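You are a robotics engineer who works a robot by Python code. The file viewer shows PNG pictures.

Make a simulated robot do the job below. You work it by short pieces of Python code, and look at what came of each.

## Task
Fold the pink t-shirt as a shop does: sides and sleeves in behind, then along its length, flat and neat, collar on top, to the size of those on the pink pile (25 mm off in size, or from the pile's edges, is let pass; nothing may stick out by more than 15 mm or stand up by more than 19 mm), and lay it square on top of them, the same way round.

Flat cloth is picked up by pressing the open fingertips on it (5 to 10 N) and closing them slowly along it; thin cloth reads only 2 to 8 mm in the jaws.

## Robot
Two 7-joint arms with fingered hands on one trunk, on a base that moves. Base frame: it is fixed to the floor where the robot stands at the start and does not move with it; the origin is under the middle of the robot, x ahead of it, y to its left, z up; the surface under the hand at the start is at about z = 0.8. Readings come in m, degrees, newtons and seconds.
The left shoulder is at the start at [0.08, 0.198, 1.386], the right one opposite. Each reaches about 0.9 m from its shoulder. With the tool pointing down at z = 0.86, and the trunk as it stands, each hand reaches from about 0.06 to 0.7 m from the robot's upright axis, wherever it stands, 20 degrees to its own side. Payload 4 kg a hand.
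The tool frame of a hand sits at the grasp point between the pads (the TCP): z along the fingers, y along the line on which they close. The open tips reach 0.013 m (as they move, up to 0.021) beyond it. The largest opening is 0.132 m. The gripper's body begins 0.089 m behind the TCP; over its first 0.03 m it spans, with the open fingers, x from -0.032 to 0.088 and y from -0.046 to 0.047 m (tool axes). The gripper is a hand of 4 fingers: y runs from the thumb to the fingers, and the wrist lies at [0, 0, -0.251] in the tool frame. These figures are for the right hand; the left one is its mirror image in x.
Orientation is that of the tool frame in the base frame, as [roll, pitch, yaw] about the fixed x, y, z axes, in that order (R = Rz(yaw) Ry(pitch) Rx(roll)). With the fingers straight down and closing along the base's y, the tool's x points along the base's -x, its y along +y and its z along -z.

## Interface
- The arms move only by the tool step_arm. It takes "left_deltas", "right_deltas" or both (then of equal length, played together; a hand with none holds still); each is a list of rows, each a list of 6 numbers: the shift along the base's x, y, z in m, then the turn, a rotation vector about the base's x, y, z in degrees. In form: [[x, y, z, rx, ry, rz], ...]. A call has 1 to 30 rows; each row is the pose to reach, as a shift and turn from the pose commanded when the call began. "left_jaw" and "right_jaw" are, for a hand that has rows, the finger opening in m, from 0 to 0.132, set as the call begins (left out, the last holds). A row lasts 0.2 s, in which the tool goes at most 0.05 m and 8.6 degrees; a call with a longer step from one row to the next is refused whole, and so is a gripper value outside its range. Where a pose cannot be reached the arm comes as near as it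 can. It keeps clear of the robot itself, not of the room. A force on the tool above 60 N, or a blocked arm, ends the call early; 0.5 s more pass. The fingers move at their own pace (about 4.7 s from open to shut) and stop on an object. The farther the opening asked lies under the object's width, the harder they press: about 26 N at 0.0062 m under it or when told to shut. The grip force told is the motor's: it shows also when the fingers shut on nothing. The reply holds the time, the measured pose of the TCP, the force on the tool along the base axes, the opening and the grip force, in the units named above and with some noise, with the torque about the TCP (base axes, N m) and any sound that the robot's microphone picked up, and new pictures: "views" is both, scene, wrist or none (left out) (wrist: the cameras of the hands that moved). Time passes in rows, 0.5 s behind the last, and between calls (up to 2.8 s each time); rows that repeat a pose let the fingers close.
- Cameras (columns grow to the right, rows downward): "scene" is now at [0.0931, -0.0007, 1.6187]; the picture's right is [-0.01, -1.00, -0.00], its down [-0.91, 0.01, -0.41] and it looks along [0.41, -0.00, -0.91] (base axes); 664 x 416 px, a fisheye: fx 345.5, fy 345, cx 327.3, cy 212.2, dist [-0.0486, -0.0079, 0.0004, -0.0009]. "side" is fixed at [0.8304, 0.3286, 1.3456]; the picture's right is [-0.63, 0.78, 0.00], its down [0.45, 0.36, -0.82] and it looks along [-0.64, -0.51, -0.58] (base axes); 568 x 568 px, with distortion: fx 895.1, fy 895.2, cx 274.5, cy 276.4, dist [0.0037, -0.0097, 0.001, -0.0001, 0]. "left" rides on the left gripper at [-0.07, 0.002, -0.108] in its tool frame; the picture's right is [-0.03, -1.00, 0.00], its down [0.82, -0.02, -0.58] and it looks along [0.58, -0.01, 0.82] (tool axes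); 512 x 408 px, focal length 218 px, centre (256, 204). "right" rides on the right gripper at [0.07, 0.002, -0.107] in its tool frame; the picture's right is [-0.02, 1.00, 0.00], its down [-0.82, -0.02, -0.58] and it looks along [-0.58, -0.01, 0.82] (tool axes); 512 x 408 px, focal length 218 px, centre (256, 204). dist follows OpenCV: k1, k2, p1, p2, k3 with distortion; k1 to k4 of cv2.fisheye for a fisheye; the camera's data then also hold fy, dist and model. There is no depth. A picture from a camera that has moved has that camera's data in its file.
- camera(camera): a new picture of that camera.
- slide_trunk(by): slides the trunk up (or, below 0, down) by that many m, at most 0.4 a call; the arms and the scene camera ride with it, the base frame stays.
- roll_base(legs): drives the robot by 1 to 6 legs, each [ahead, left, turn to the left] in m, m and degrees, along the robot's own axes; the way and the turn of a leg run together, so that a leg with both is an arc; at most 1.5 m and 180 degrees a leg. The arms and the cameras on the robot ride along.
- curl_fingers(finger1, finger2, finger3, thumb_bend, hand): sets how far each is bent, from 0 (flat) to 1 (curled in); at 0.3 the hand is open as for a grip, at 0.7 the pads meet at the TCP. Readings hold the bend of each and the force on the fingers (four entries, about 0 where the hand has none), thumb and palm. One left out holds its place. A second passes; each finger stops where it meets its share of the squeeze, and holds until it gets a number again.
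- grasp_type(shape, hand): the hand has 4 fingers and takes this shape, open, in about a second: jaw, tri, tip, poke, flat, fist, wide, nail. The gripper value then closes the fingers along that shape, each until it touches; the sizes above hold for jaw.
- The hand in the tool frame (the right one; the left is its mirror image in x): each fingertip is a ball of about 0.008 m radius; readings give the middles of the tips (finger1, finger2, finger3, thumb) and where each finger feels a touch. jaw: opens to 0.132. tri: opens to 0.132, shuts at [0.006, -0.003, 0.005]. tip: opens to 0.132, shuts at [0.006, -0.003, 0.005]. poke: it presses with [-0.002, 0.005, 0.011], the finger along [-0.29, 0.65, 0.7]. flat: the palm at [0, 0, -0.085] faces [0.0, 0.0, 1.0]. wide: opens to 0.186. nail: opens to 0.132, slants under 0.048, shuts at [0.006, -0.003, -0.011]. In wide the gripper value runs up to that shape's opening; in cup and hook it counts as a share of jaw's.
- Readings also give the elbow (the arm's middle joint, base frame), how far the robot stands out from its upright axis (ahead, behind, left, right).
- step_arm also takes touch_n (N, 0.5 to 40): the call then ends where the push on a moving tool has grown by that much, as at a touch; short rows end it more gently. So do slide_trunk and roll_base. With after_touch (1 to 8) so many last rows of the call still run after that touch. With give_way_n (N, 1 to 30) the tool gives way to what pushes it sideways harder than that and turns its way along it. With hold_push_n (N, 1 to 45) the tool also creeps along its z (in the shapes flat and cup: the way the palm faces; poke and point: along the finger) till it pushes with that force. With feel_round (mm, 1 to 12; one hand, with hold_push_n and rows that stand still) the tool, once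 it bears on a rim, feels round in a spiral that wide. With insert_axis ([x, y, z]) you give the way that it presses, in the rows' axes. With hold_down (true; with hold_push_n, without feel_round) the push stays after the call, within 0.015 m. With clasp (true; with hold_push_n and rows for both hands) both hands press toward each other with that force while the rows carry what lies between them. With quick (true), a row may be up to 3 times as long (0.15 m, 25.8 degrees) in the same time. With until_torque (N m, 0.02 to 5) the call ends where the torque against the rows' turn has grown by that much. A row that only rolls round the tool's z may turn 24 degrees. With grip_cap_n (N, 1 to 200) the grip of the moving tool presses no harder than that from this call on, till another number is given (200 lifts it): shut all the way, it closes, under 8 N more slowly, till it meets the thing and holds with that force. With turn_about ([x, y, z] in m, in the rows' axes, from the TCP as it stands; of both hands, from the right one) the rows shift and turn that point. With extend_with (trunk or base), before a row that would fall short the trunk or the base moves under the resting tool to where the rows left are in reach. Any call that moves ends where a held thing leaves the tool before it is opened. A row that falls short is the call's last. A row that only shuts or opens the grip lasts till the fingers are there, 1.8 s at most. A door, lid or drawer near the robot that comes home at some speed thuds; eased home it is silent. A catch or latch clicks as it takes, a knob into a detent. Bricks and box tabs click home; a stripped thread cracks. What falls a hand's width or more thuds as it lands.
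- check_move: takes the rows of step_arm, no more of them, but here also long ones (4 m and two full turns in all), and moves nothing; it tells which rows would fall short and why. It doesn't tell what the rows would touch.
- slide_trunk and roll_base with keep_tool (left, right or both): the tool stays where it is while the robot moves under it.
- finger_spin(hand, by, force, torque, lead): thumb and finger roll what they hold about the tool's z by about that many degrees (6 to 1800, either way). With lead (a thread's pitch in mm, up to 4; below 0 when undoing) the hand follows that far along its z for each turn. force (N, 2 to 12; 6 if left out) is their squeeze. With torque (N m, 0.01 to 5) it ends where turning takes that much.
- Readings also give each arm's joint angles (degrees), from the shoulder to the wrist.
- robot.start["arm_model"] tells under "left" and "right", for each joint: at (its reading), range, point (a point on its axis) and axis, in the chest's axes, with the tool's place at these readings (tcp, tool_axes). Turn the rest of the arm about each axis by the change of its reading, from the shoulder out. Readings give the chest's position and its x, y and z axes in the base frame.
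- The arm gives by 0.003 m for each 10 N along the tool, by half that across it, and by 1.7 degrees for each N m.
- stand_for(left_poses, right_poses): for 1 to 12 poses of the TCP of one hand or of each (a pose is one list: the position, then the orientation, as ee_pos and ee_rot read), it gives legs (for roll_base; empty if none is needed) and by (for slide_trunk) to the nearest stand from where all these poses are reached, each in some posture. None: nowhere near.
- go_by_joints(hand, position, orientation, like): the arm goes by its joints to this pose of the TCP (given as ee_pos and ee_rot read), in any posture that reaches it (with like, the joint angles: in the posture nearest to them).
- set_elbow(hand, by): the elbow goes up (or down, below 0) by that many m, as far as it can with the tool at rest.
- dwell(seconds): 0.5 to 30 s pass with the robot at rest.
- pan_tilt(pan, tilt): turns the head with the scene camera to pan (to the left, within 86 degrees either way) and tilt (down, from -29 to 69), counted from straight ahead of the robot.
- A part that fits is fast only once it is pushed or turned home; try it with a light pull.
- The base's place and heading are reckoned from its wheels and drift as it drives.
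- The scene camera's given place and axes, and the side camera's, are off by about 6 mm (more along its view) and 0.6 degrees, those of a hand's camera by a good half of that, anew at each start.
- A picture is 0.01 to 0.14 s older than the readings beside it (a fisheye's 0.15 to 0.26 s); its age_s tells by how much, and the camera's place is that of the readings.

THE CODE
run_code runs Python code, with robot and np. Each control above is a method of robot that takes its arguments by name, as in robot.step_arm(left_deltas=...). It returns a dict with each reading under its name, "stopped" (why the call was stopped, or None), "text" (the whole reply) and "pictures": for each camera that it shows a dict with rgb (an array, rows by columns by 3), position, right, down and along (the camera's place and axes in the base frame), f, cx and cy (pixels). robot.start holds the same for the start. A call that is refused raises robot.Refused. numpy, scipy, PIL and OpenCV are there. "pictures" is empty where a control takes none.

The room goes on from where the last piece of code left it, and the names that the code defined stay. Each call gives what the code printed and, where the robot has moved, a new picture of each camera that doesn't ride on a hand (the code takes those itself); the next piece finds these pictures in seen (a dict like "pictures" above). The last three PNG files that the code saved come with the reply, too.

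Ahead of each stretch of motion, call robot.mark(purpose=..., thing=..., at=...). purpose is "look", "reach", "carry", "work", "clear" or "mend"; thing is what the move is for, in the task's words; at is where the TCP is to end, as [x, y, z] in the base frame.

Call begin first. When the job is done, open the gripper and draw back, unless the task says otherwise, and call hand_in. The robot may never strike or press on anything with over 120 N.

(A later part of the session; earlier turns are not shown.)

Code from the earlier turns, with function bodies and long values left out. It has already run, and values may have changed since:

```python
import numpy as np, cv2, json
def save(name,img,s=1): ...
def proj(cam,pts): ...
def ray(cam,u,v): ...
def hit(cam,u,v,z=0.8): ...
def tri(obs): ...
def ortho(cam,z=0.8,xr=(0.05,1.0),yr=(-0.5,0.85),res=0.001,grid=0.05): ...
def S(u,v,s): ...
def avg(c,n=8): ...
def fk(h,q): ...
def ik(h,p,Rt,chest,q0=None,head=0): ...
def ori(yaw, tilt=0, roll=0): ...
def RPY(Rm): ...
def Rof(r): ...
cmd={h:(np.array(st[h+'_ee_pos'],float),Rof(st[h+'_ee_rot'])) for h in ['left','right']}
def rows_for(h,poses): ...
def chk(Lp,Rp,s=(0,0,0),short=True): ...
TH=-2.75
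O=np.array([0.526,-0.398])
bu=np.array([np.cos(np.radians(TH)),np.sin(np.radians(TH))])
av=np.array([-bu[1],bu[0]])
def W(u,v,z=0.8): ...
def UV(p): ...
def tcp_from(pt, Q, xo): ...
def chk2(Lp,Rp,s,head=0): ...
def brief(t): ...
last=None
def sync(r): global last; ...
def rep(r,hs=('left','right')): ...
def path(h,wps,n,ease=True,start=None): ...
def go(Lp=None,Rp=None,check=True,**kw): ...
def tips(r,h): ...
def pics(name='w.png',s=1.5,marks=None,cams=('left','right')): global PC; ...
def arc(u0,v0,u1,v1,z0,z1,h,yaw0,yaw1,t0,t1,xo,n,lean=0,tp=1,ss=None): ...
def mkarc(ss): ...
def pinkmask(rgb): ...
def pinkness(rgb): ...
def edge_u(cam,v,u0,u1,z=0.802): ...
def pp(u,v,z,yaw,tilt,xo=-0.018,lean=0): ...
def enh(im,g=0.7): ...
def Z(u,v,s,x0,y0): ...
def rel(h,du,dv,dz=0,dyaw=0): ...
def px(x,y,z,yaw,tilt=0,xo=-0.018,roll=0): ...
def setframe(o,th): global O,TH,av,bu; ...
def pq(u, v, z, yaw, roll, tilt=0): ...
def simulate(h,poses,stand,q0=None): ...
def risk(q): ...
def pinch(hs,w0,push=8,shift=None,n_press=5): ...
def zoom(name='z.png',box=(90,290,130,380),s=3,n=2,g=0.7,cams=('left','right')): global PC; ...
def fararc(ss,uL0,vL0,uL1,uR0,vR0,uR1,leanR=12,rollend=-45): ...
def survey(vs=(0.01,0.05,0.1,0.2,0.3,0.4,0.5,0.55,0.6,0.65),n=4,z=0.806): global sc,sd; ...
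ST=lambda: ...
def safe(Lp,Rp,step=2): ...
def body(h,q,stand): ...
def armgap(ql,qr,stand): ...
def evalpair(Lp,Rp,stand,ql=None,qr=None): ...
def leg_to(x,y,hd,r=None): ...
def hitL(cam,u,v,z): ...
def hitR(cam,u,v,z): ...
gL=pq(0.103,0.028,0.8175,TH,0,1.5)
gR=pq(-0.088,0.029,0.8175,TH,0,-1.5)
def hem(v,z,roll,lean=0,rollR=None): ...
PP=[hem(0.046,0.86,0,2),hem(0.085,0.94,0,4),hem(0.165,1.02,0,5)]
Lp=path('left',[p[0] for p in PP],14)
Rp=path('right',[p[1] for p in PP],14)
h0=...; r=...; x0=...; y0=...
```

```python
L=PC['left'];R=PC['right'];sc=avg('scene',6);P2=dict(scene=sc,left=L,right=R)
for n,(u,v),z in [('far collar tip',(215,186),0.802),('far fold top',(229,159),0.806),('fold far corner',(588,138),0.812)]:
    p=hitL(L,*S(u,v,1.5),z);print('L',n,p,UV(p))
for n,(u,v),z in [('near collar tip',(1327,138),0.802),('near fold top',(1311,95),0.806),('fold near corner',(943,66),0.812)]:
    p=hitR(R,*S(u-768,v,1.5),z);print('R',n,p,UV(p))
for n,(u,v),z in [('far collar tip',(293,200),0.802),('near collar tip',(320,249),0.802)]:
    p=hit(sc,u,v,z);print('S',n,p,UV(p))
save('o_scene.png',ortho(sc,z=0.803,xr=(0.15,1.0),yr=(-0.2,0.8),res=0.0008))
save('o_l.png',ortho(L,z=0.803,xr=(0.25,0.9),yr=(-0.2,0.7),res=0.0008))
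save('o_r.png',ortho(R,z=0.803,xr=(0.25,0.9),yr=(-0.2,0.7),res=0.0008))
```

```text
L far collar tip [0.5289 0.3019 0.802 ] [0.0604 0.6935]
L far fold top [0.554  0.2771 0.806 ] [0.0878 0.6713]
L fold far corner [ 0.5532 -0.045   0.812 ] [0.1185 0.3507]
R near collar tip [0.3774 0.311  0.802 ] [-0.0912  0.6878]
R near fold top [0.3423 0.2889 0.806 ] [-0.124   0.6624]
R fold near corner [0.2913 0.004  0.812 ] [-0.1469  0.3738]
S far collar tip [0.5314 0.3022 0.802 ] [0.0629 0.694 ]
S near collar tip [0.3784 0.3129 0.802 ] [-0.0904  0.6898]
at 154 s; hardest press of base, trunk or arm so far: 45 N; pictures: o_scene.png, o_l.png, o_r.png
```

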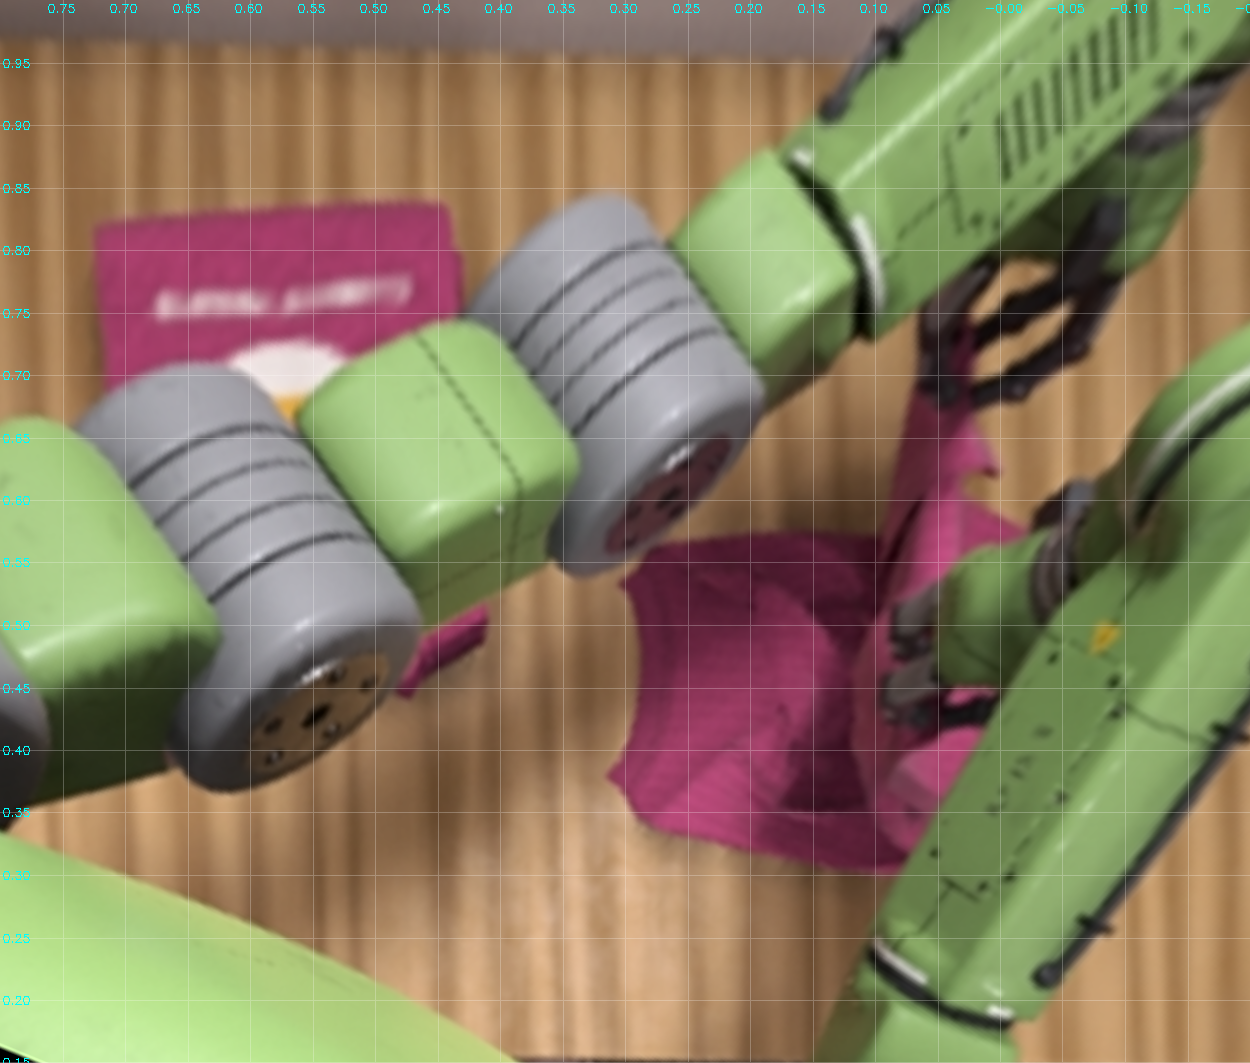

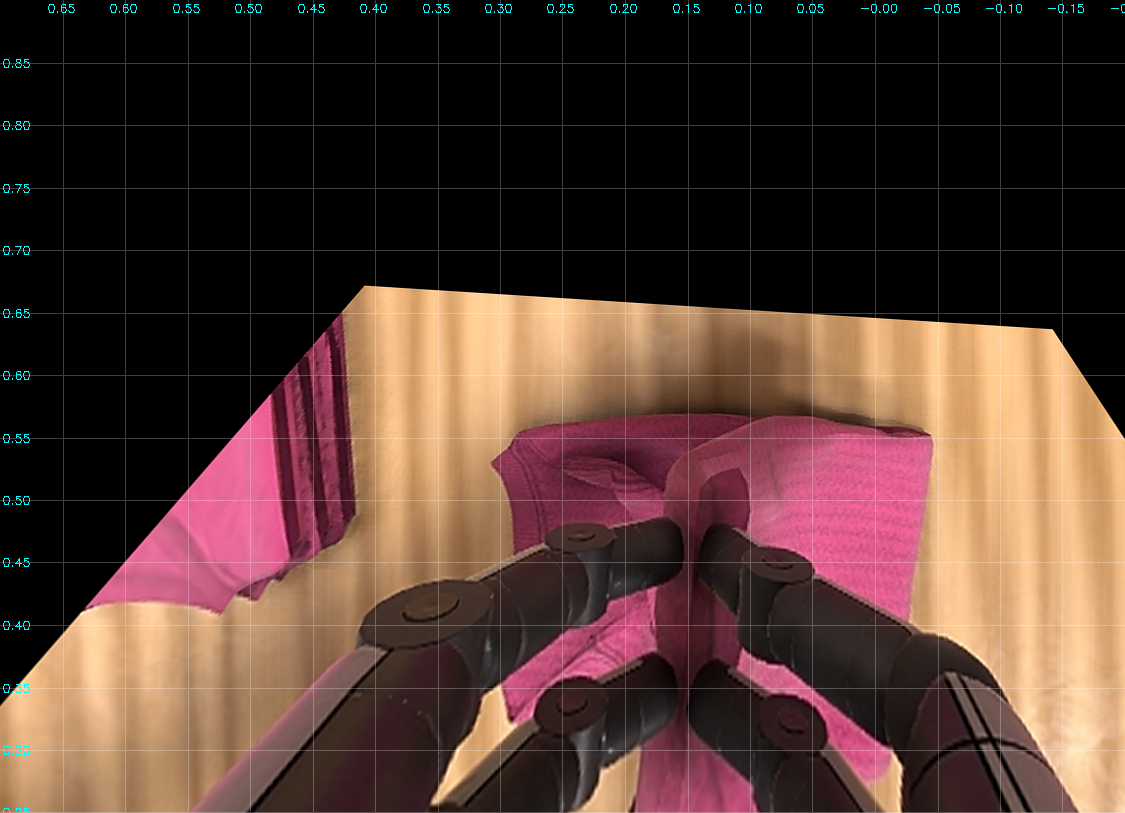

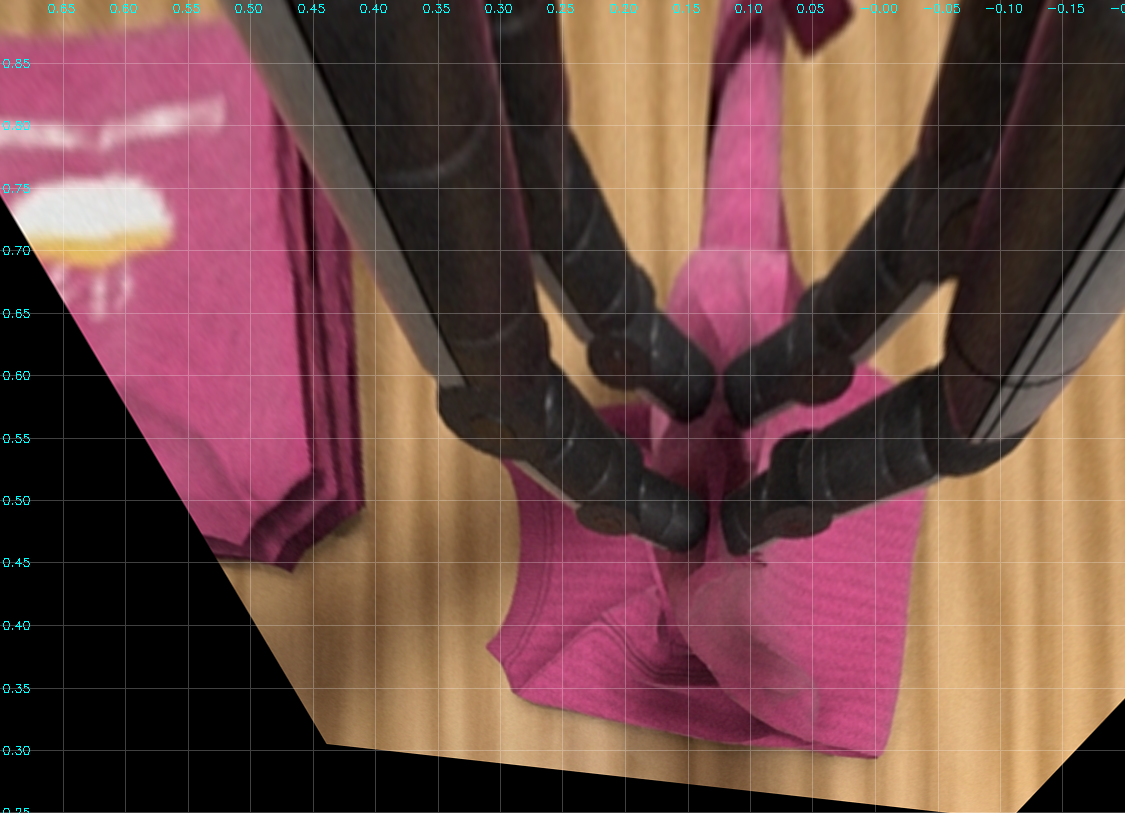

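```python
setframe(O-0.010*bu,TH)   # collar half's middle in the present reckoning
print([UV(tips(last,h).mean(0)) for h in ['left','right']])
def hem(v,z,roll,lean=0,rollR=None,leanL=None):
    return pq(0.103,v,z,TH,roll,lean if leanL is None else leanL),pq(-0.0875,v,z,TH,roll if rollR is None else rollR,-lean)
for roll,ll in [(-20,2),(-25,2),(-20,-3)]:
    PP=[hem(0.48,1.06,roll/2,5,leanL=(5+ll)/2),hem(0.425,1.11,roll,8,leanL=ll)]
    t,a,b=evalpair([p[0] for p in PP],[p[1] for p in PP],ST());print(roll,ll,t,np.round(a[-1][0]),np.round(b[-1][0]))
    print(brief(chk([p[0] for p in PP],[p[1] for p in PP])))
    s=list(ST());s[1]-=0.18;s[0]-=0.0176
    PP=[hem(0.25,1.05,roll,8,leanL=ll),hem(0.30,1.0,roll*0.6,6,leanL=ll),hem(0.37,0.975,-5,5,leanL=3)]
    print(evalpair([p[0] for p in PP],[p[1] for p in PP],s,a[-1][0],b[-1][0])[0])
```

```text
[array([0.1166, 0.533 ]), array([-0.0737,  0.5294])]
-20 2 ['e0/0 r-0/-15 g58', 'e0/0 r-0/-10 g66'] [-26.  51.  15.  50. 149. 127. -78.] [ -6. -36.  91.  74. 100. 151.  -0.]
every row is in reach
['e0/0 r-0/-12 g62', 'e0/0 r-0/-17 g52', 'e0/0 r-0/-28 g47']
-25 2 ['e0/0 r-0/-19 g57', 'e0/0 r-0/-17 g64'] [-25.  46.  17.  56. 154. 124. -76.] [-10. -36.  88.  77.  97. 147.   3.]
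every row is in reach
['e0/0 r-0/-18 g59', 'e0/0 r-0/-21 g51', 'e0/0 r-0/-28 g47']
-20 -3 ['e0/0 r-0/-15 g51', 'e0/0 r-0/-10 g51'] [-28.  47.  18.  54. 145. 126. -78.] [ -6. -36.  91.  74. 100. 151.  -0.]
every row is in reach
['e0/0 r-0/-12 g49', 'e0/0 r-0/-17 g39', 'e0/0 r-0/-28 g47']
at 154 s; hardest press of base, trunk or arm so far: 45 N; pictures: scene, side
```

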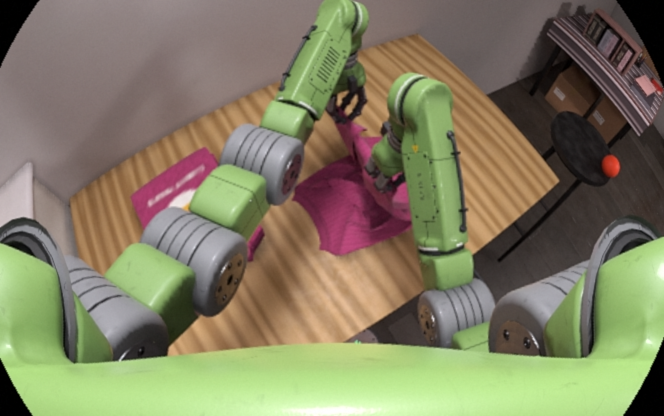

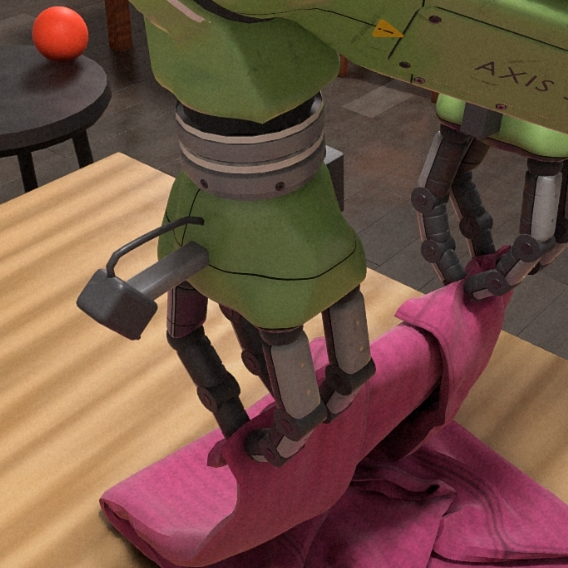

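```python
PP=[hem(0.48,1.06,-10,6,leanL=4),hem(0.425,1.11,-20,8,leanL=2)]
Lp=path('left',[p[0] for p in PP],8);Rp=path('right',[p[1] for p in PP],8)
robot.mark(purpose='mend',thing='length fold of the pink t-shirt',at=W(0.103,0.245,1.115).tolist())
r=go(Lp,Rp)
x0,y0,h0=last['robot x, y, heading'];dv=-0.18
r=robot.roll_base(legs=[leg_to(x0+dv*av[0],y0+dv*av[1],h0)]);sync(r);rep(r)
print([UV(tips(r,h).mean(0)) for h in ['left','right']])
pics()
```

```text
t 156.8 stopped None base [0.0624, 0.4878, -31.6] chest [0.068, 0.486, 1.3841]
  left [0.5356, 0.0332, 1.1145] [-160.0, -2.0, 174.4] F [1.1, 1.6, -1.4] w 0.0032 g 26.4 ff [0.0, 0.0, 0.0, 0.0, 0.1, 0.0] q [-26.0, 50.3, 16.1, 51.2, 148.2, 128.0, -78.5]
  right [0.3447, 0.0516, 1.1145] [-159.8, 8.0, 174.3] F [-0.7, -0.6, -2.6] w 0.0055 g 26.2 ff [0.1, 0.0, 0.0, 0.1, 0.0, 0.0] q [-6.6, -34.3, 89.0, 76.0, 96.8, 153.8, -3.0]
t 159.2 stopped None base [0.0455, 0.3079, -31.5] chest [0.0494, 0.3012, 1.3842]
  left [0.5171, -0.1512, 1.1137] [-160.2, -2.0, 174.4] F [0.5, 1.4, 0.6] w 0.0032 g 26.0 ff [0.1, 0.1, 0.0, 0.1, 0.0, 0.0] q [-26.0, 50.4, 16.1, 51.1, 148.2, 128.0, -78.5]
  right [0.3262, -0.1333, 1.114] [-160.2, 8.1, 174.3] F [-0.9, 0.8, -2.1] w 0.0055 g 26.4 ff [0.0, 0.1, 0.0, 0.1, 0.1, 0.0] q [-6.4, -34.2, 89.0, 75.9, 97.0, 153.9, -3.2]
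[array([0.1026, 0.238 ]), array([-0.0883,  0.2356])]
at 160 s; hardest press of base, trunk or arm so far: 45 N; pictures: scene, side, w.png
```

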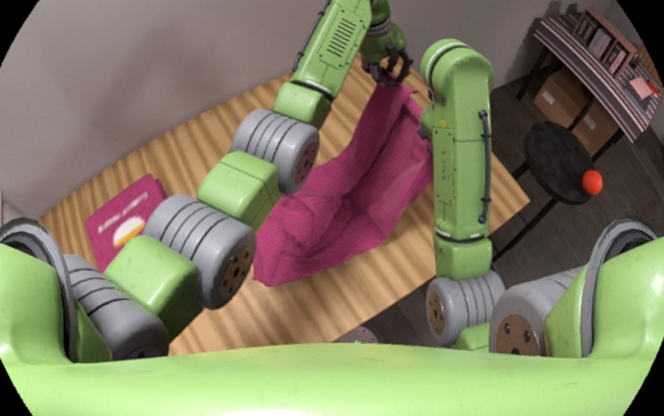

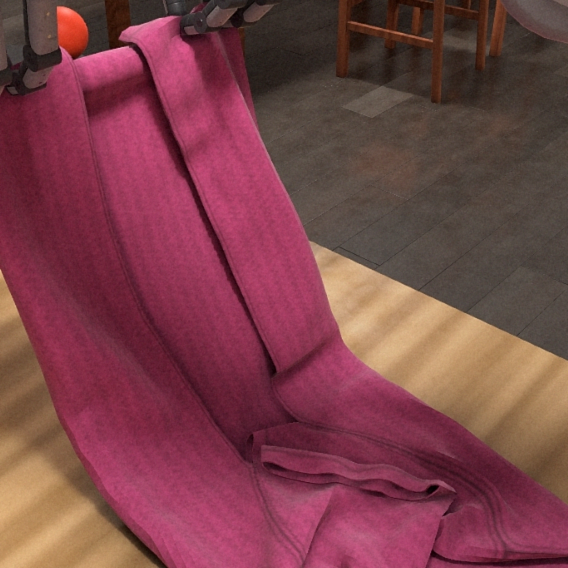

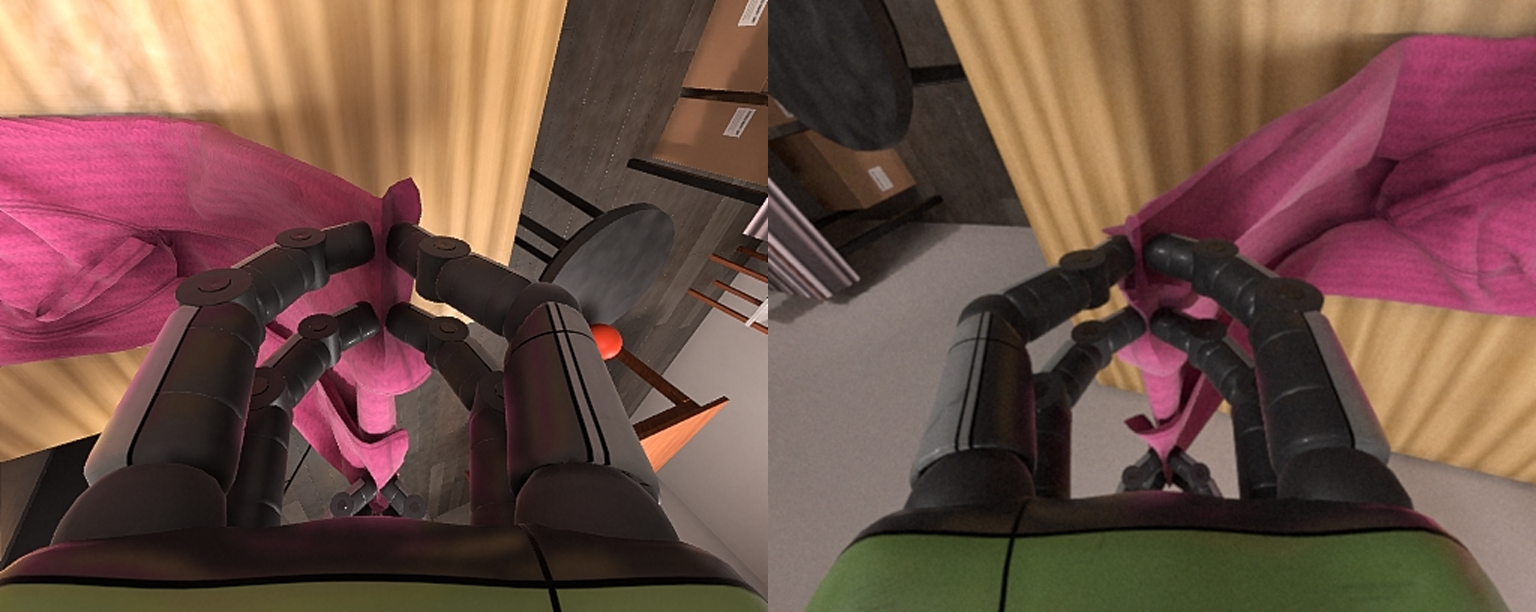

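```python
PP=[hem(0.238,1.06,-21,8,leanL=1),hem(0.255,1.005,-21,7,leanL=0)]
Lp=path('left',[p[0] for p in PP],8);Rp=path('right',[p[1] for p in PP],8)
print(evalpair(Lp[1::2],Rp[1::2],ST())[0])
robot.mark(purpose='mend',thing='length fold of the pink t-shirt',at=Lp[-1][0].tolist())
r=go(Lp,Rp)
pics()
```

```text
['e0/0 r-0/-10 g64', 'e0/0 r-0/-11 g59', 'e0/0 r-0/-13 g53', 'e0/0 r-0/-15 g49']
t 162.8 stopped None base [0.0456, 0.3081, -31.5] chest [0.0496, 0.3037, 1.3842]
  left [0.5187, -0.1346, 1.0103] [-158.6, 0.0, 174.3] F [0.3, 0.9, 0.2] w 0.0032 g 26.1 ff [0.0, 0.0, 0.0, 0.1, 0.1, 0.0] q [-25.4, 40.5, 11.4, 56.9, 156.7, 111.8, -72.8]
  right [0.3289, -0.1163, 1.0104] [-159.1, 7.2, 174.5] F [-0.8, 1.1, 0.1] w 0.0055 g 25.7 ff [0.1, 0.1, 0.1, 0.1, 0.0, 0.1] q [-9.8, -29.4, 62.0, 88.8, 109.0, 137.4, 15.0]
at 164 s; hardest press of base, trunk or arm so far: 45 N; pictures: scene, side, w.png
```

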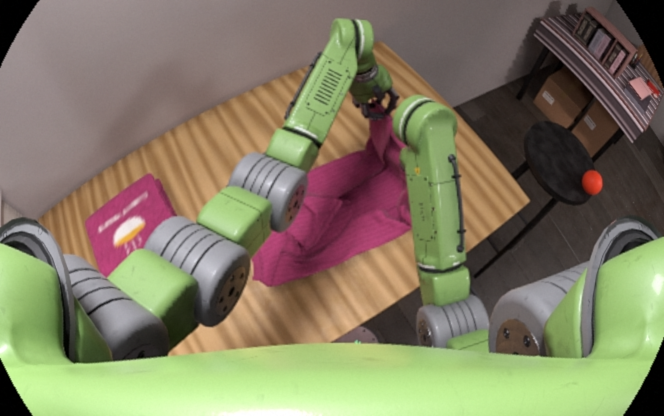

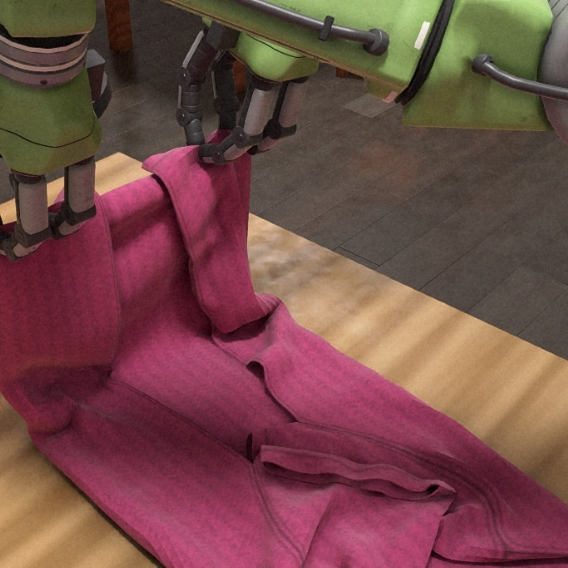

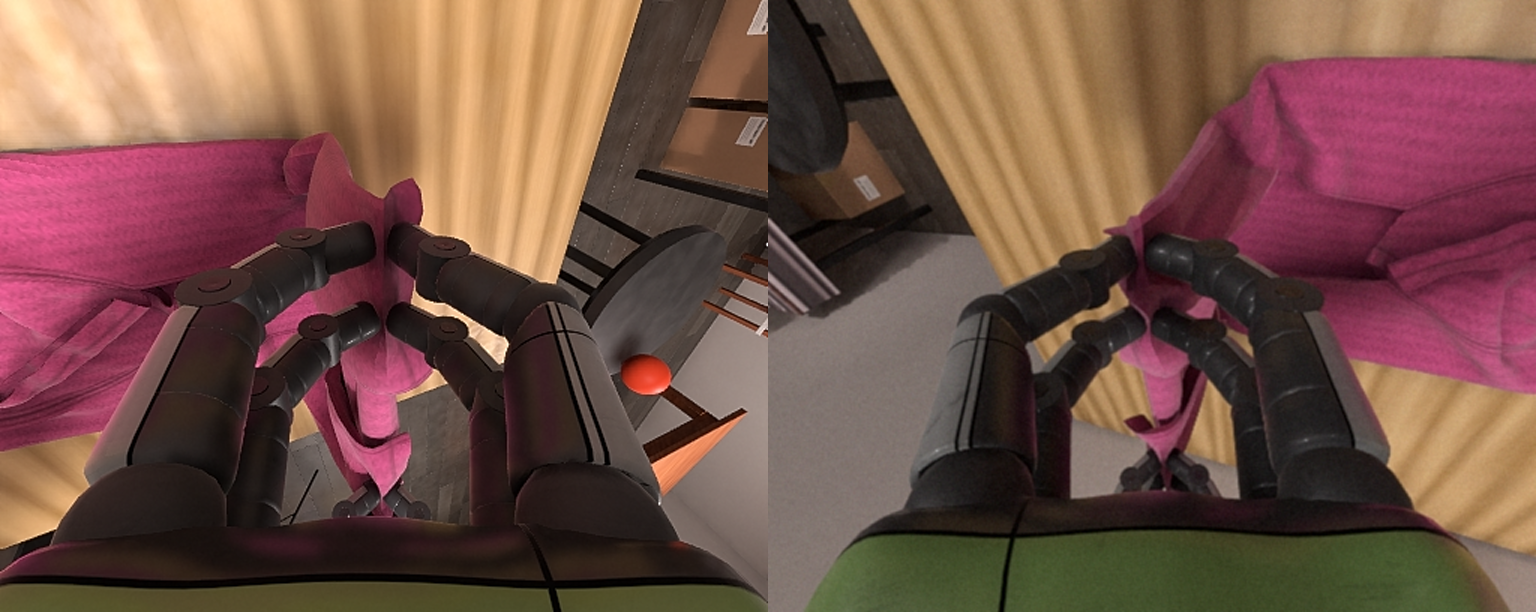

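```python
PP=[hem(0.345,0.972,-10,5,leanL=3)]
Lp=path('left',[p[0] for p in PP],6);Rp=path('right',[p[1] for p in PP],6)
print(evalpair(Lp[1::2],Rp[1::2],ST())[0])
robot.mark(purpose='work',thing='fold the pink t-shirt along its length',at=W(0.103,0.61,0.855).tolist())
r=go(Lp,Rp)
x0,y0,h0=last['robot x, y, heading'];dv=0.132
r=robot.roll_base(legs=[leg_to(x0+dv*av[0],y0+dv*av[1],h0)]);sync(r);rep(r)
print([UV(tips(r,h).mean(0)) for h in ['left','right']])
pics()
save('o_l.png',ortho(PC['left'],z=0.806,xr=(0.25,0.7),yr=(-0.2,0.5),res=0.0006))
save('o_r.png',ortho(PC['right'],z=0.806,xr=(0.2,0.65),yr=(-0.2,0.5),res=0.0006))
```

```text
['e0/0 r-0/-17 g49', 'e0/0 r-0/-22 g48', 'e0/0 r-0/-26 g47']
t 165.9 stopped None base [0.0456, 0.3081, -31.5] chest [0.0497, 0.3045, 1.3842]
  left [0.5279, -0.0453, 0.9783] [-169.8, -2.8, 174.3] F [1.9, 0.6, -0.5] w 0.0032 g 26.1 ff [0.0, 0.0, 0.1, 0.1, 0.0, 0.0] q [-21.6, 31.9, 17.9, 59.4, 142.4, 129.6, -86.3]
  right [0.337, -0.0272, 0.9782] [-169.8, 5.1, 174.2] F [-0.7, -0.4, -0.7] w 0.0055 g 26.0 ff [0.0, 0.0, 0.0, 0.0, 0.0, 0.1] q [-17.8, -30.6, 60.4, 88.6, 111.9, 145.3, 20.1]
t 167.9 stopped None base [0.0609, 0.4376, -31.5] chest [0.0641, 0.4386, 1.3842]
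  left [0.5431, 0.0881, 0.979] [-169.6, -3.1, 174.4] F [-1.1, 0.5, 0.9] w 0.0032 g 26.2 ff [0.0, 0.0, 0.1, 0.0, 0.1, 0.0] q [-21.5, 32.3, 17.7, 59.0, 142.8, 129.5, -86.3]
  right [0.3523, 0.107, 0.9782] [-169.8, 5.1, 174.3] F [-0.5, -0.9, -0.5] w 0.0055 g 25.6 ff [0.1, 0.1, 0.0, 0.0, 0.0, 0.1] q [-17.9, -30.4, 60.2, 88.6, 112.0, 145.2, 20.3]
[array([0.1052, 0.4797]), array([-0.0858,  0.4778])]
at 168 s; hardest press of base, trunk or arm so far: 45 N; pictures: scene, side, w.png, o_l.png, o_r.png
```

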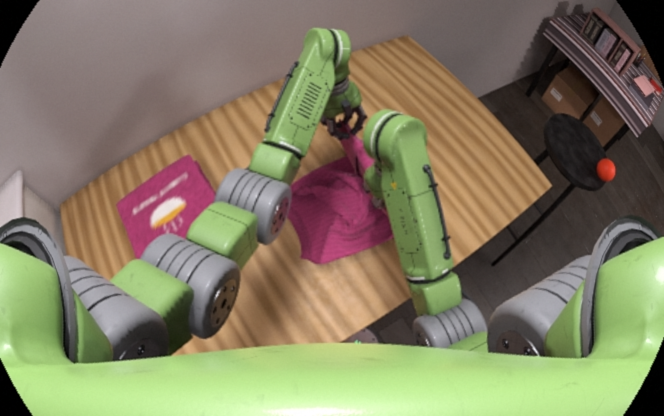

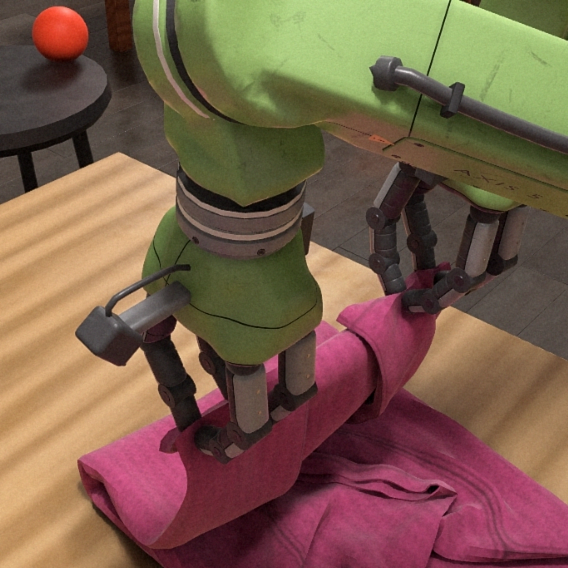

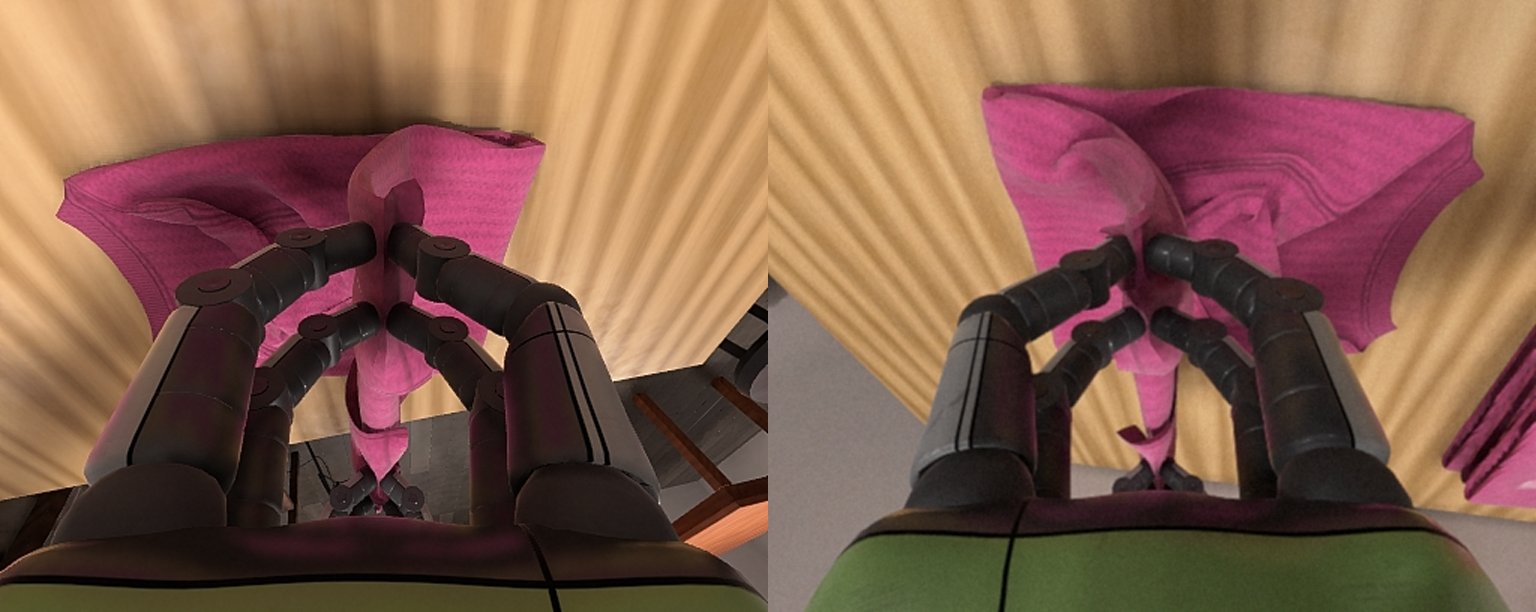

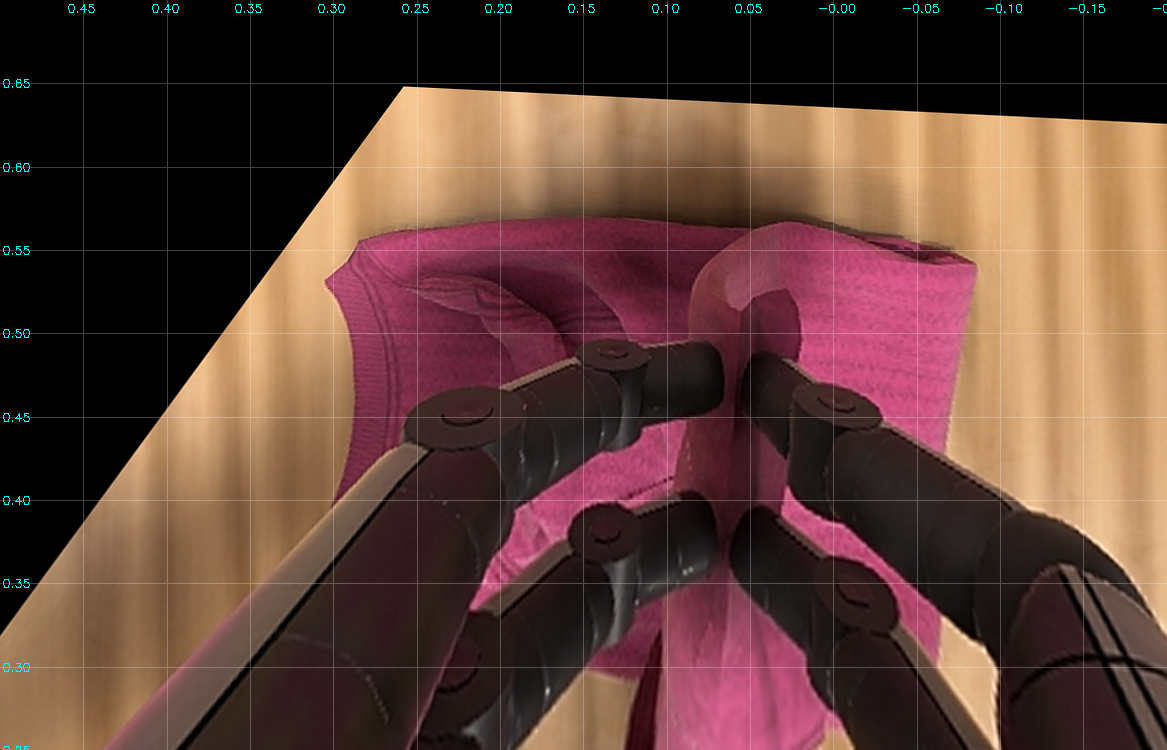

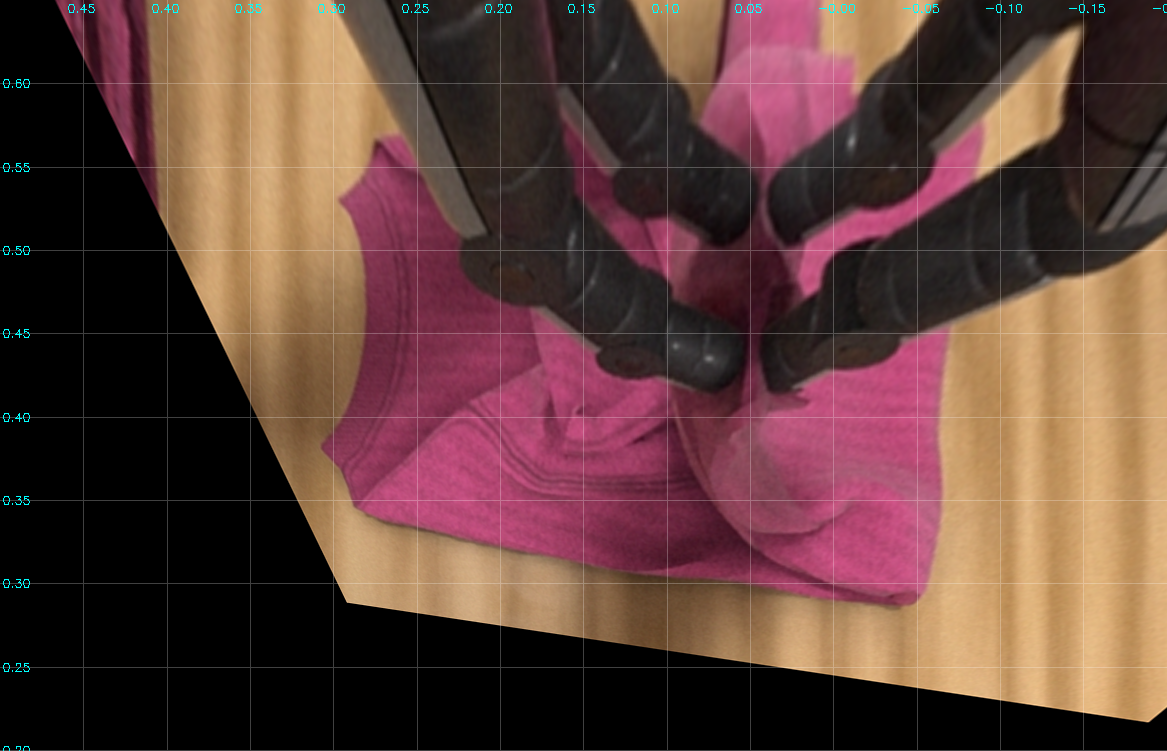

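```python
PP=[hem(0.55,0.91,-10,5,-6,leanL=4),hem(0.612,0.852,-12,5,-4,leanL=4)]
Lp=path('left',[p[0] for p in PP],11);Rp=path('right',[p[1] for p in PP],11)
print(evalpair(Lp[::2],Rp[::2],ST())[0])
robot.mark(purpose='work',thing='fold the pink t-shirt along its length',at=Lp[-1][0].tolist())
r=go(Lp,Rp)
pics()
sc=avg('scene',4);sd=avg('side',2)
save('o_scene.png',ortho(sc,z=0.815,xr=(0.2,0.7),yr=(-0.2,0.45),res=0.0006))
```

```text
['e0/0 r-0/-27 g48', 'e0/0 r-0/-30 g48', 'e0/0 r-0/-33 g48', 'e0/0 r-0/-36 g45', 'e0/0 r-0/-37 g41', 'e0/0 r-0/-37 g37']
t 170.8 stopped None base [0.0609, 0.4373, -31.5] chest [0.0639, 0.4363, 1.3842]
  left [0.5534, 0.2169, 0.8565] [-168.3, -4.1, 174.3] F [-0.3, 1.4, 0.3] w 0.0032 g 26.2 ff [0.0, 0.0, 0.0, 0.0, 0.0, 0.0] q [-9.4, 12.0, 15.7, 71.7, 152.3, 117.9, -92.4]
  right [0.3628, 0.2355, 0.8567] [-176.0, 5.0, 174.5] F [-0.6, 0.1, 0.7] w 0.0055 g 25.9 ff [0.1, 0.0, 0.0, 0.0, 0.1, 0.1] q [-36.9, -20.8, 33.1, 91.3, 132.2, 123.2, 57.2]
at 171 s; hardest press of base, trunk or arm so far: 45 N; pictures: scene, side, w.png, o_scene.png
```

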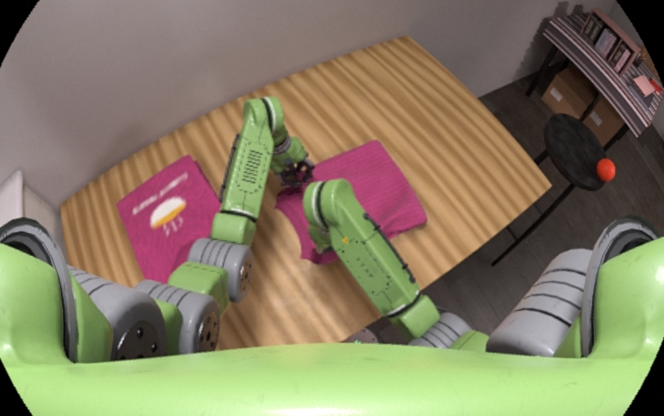

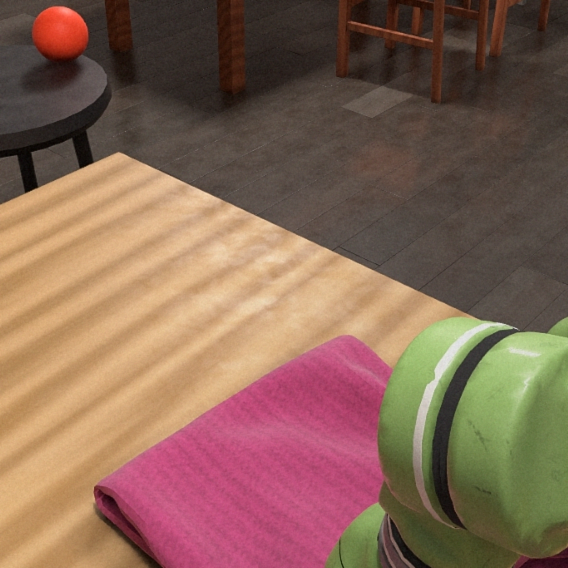

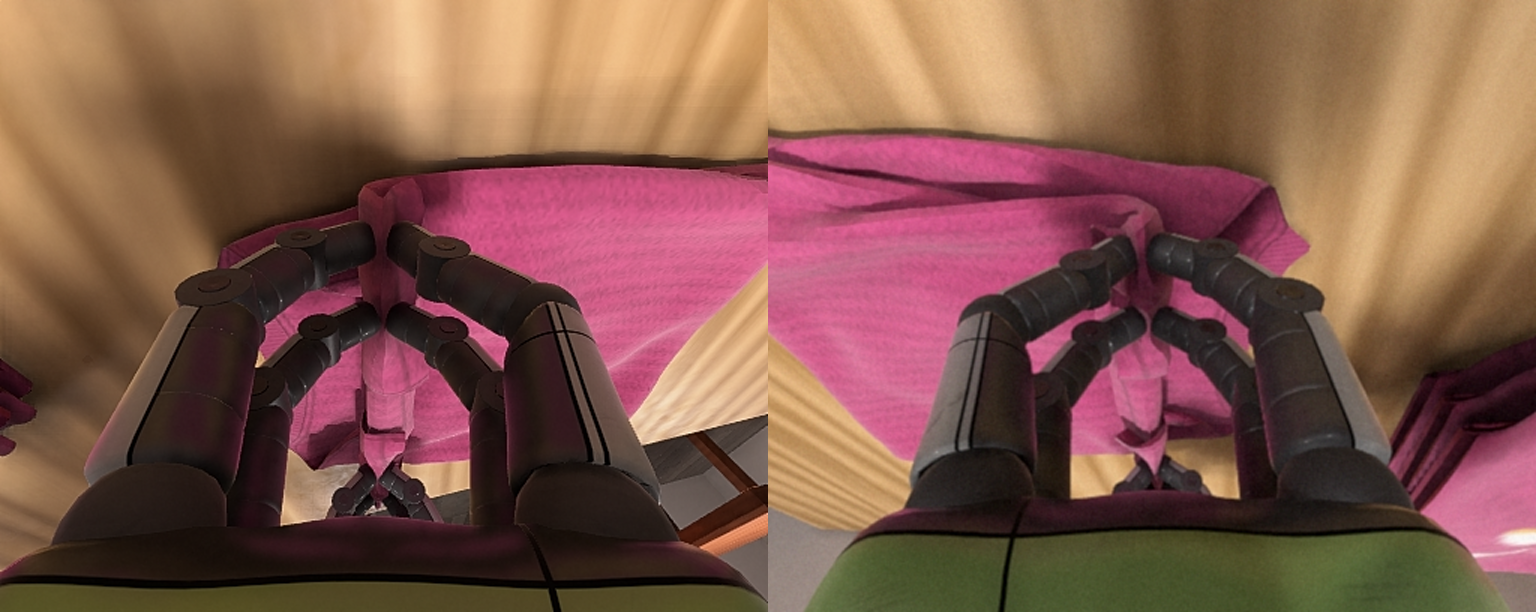

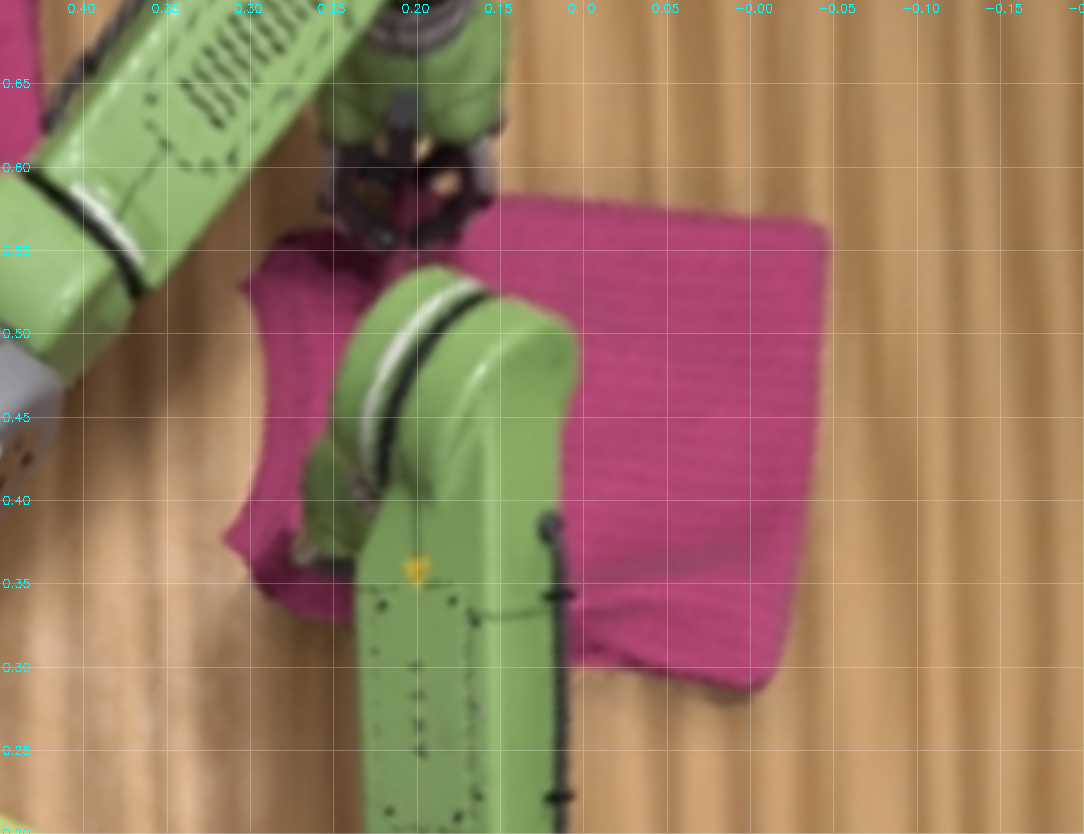

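```python
gL=pq(0.098,0.617,0.845,TH,-12,4);gR=pq(-0.093,0.617,0.843,TH,-5,-4)
robot.mark(purpose='work',thing='fold the pink t-shirt along its length',at=gL[0].tolist())
r=go(path('left',[gL],3),path('right',[gR],3))
robot.mark(purpose='clear',thing='hem of the pink t-shirt',at=(gL[0]+np.r_[0.016*av,0]).tolist())
r=go(path('left',[(gL[0]+np.r_[0.016*av,0],gL[1])],7,ease=False),path('right',[(gR[0]+np.r_[0.016*av,0],gR[1])],7,ease=False),left_jaw=0.036,right_jaw=0.036)
zoom(box=(70,330,130,380))
```

```text
t 172.0 stopped None base [0.0609, 0.4373, -31.5] chest [0.0639, 0.4364, 1.3842]
  left [0.5493, 0.222, 0.8493] [-168.3, -4.1, 174.3] F [0.6, -0.2, 2.0] w 0.0032 g 25.7 ff [0.0, 0.1, 0.0, 0.0, 0.0, 0.1] q [-9.3, 10.9, 15.5, 72.4, 152.7, 116.8, -92.1]
  right [0.3586, 0.2398, 0.8476] [-175.2, 4.2, 174.5] F [-0.6, 0.4, 1.1] w 0.0055 g 25.9 ff [0.0, 0.0, 0.0, 0.2, 0.0, 0.0] q [-38.1, -20.4, 32.1, 90.4, 132.0, 122.6, 58.7]
t 174.0 stopped None base [0.0609, 0.4373, -31.5] chest [0.0639, 0.4365, 1.3842]
  left [0.5509, 0.2378, 0.8489] [-168.3, -4.1, 174.3] F [0.4, 2.4, 0.0] w 0.0367 g 0.0 ff [0.0, 0.0, 0.0, 0.0, 0.0, 0.0] q [-7.6, 8.8, 16.4, 74.1, 152.2, 118.1, -94.3]
  right [0.3605, 0.2561, 0.8474] [-175.3, 4.1, 174.5] F [-0.6, -0.9, 0.4] w 0.0362 g 0.0 ff [0.1, 0.0, 0.0, 0.0, 0.0, 0.1] q [-40.9, -19.5, 31.8, 89.8, 131.6, 123.0, 61.3]
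at 174 s; hardest press of base, trunk or arm so far: 45 N; pictures: scene, side, z.png
```

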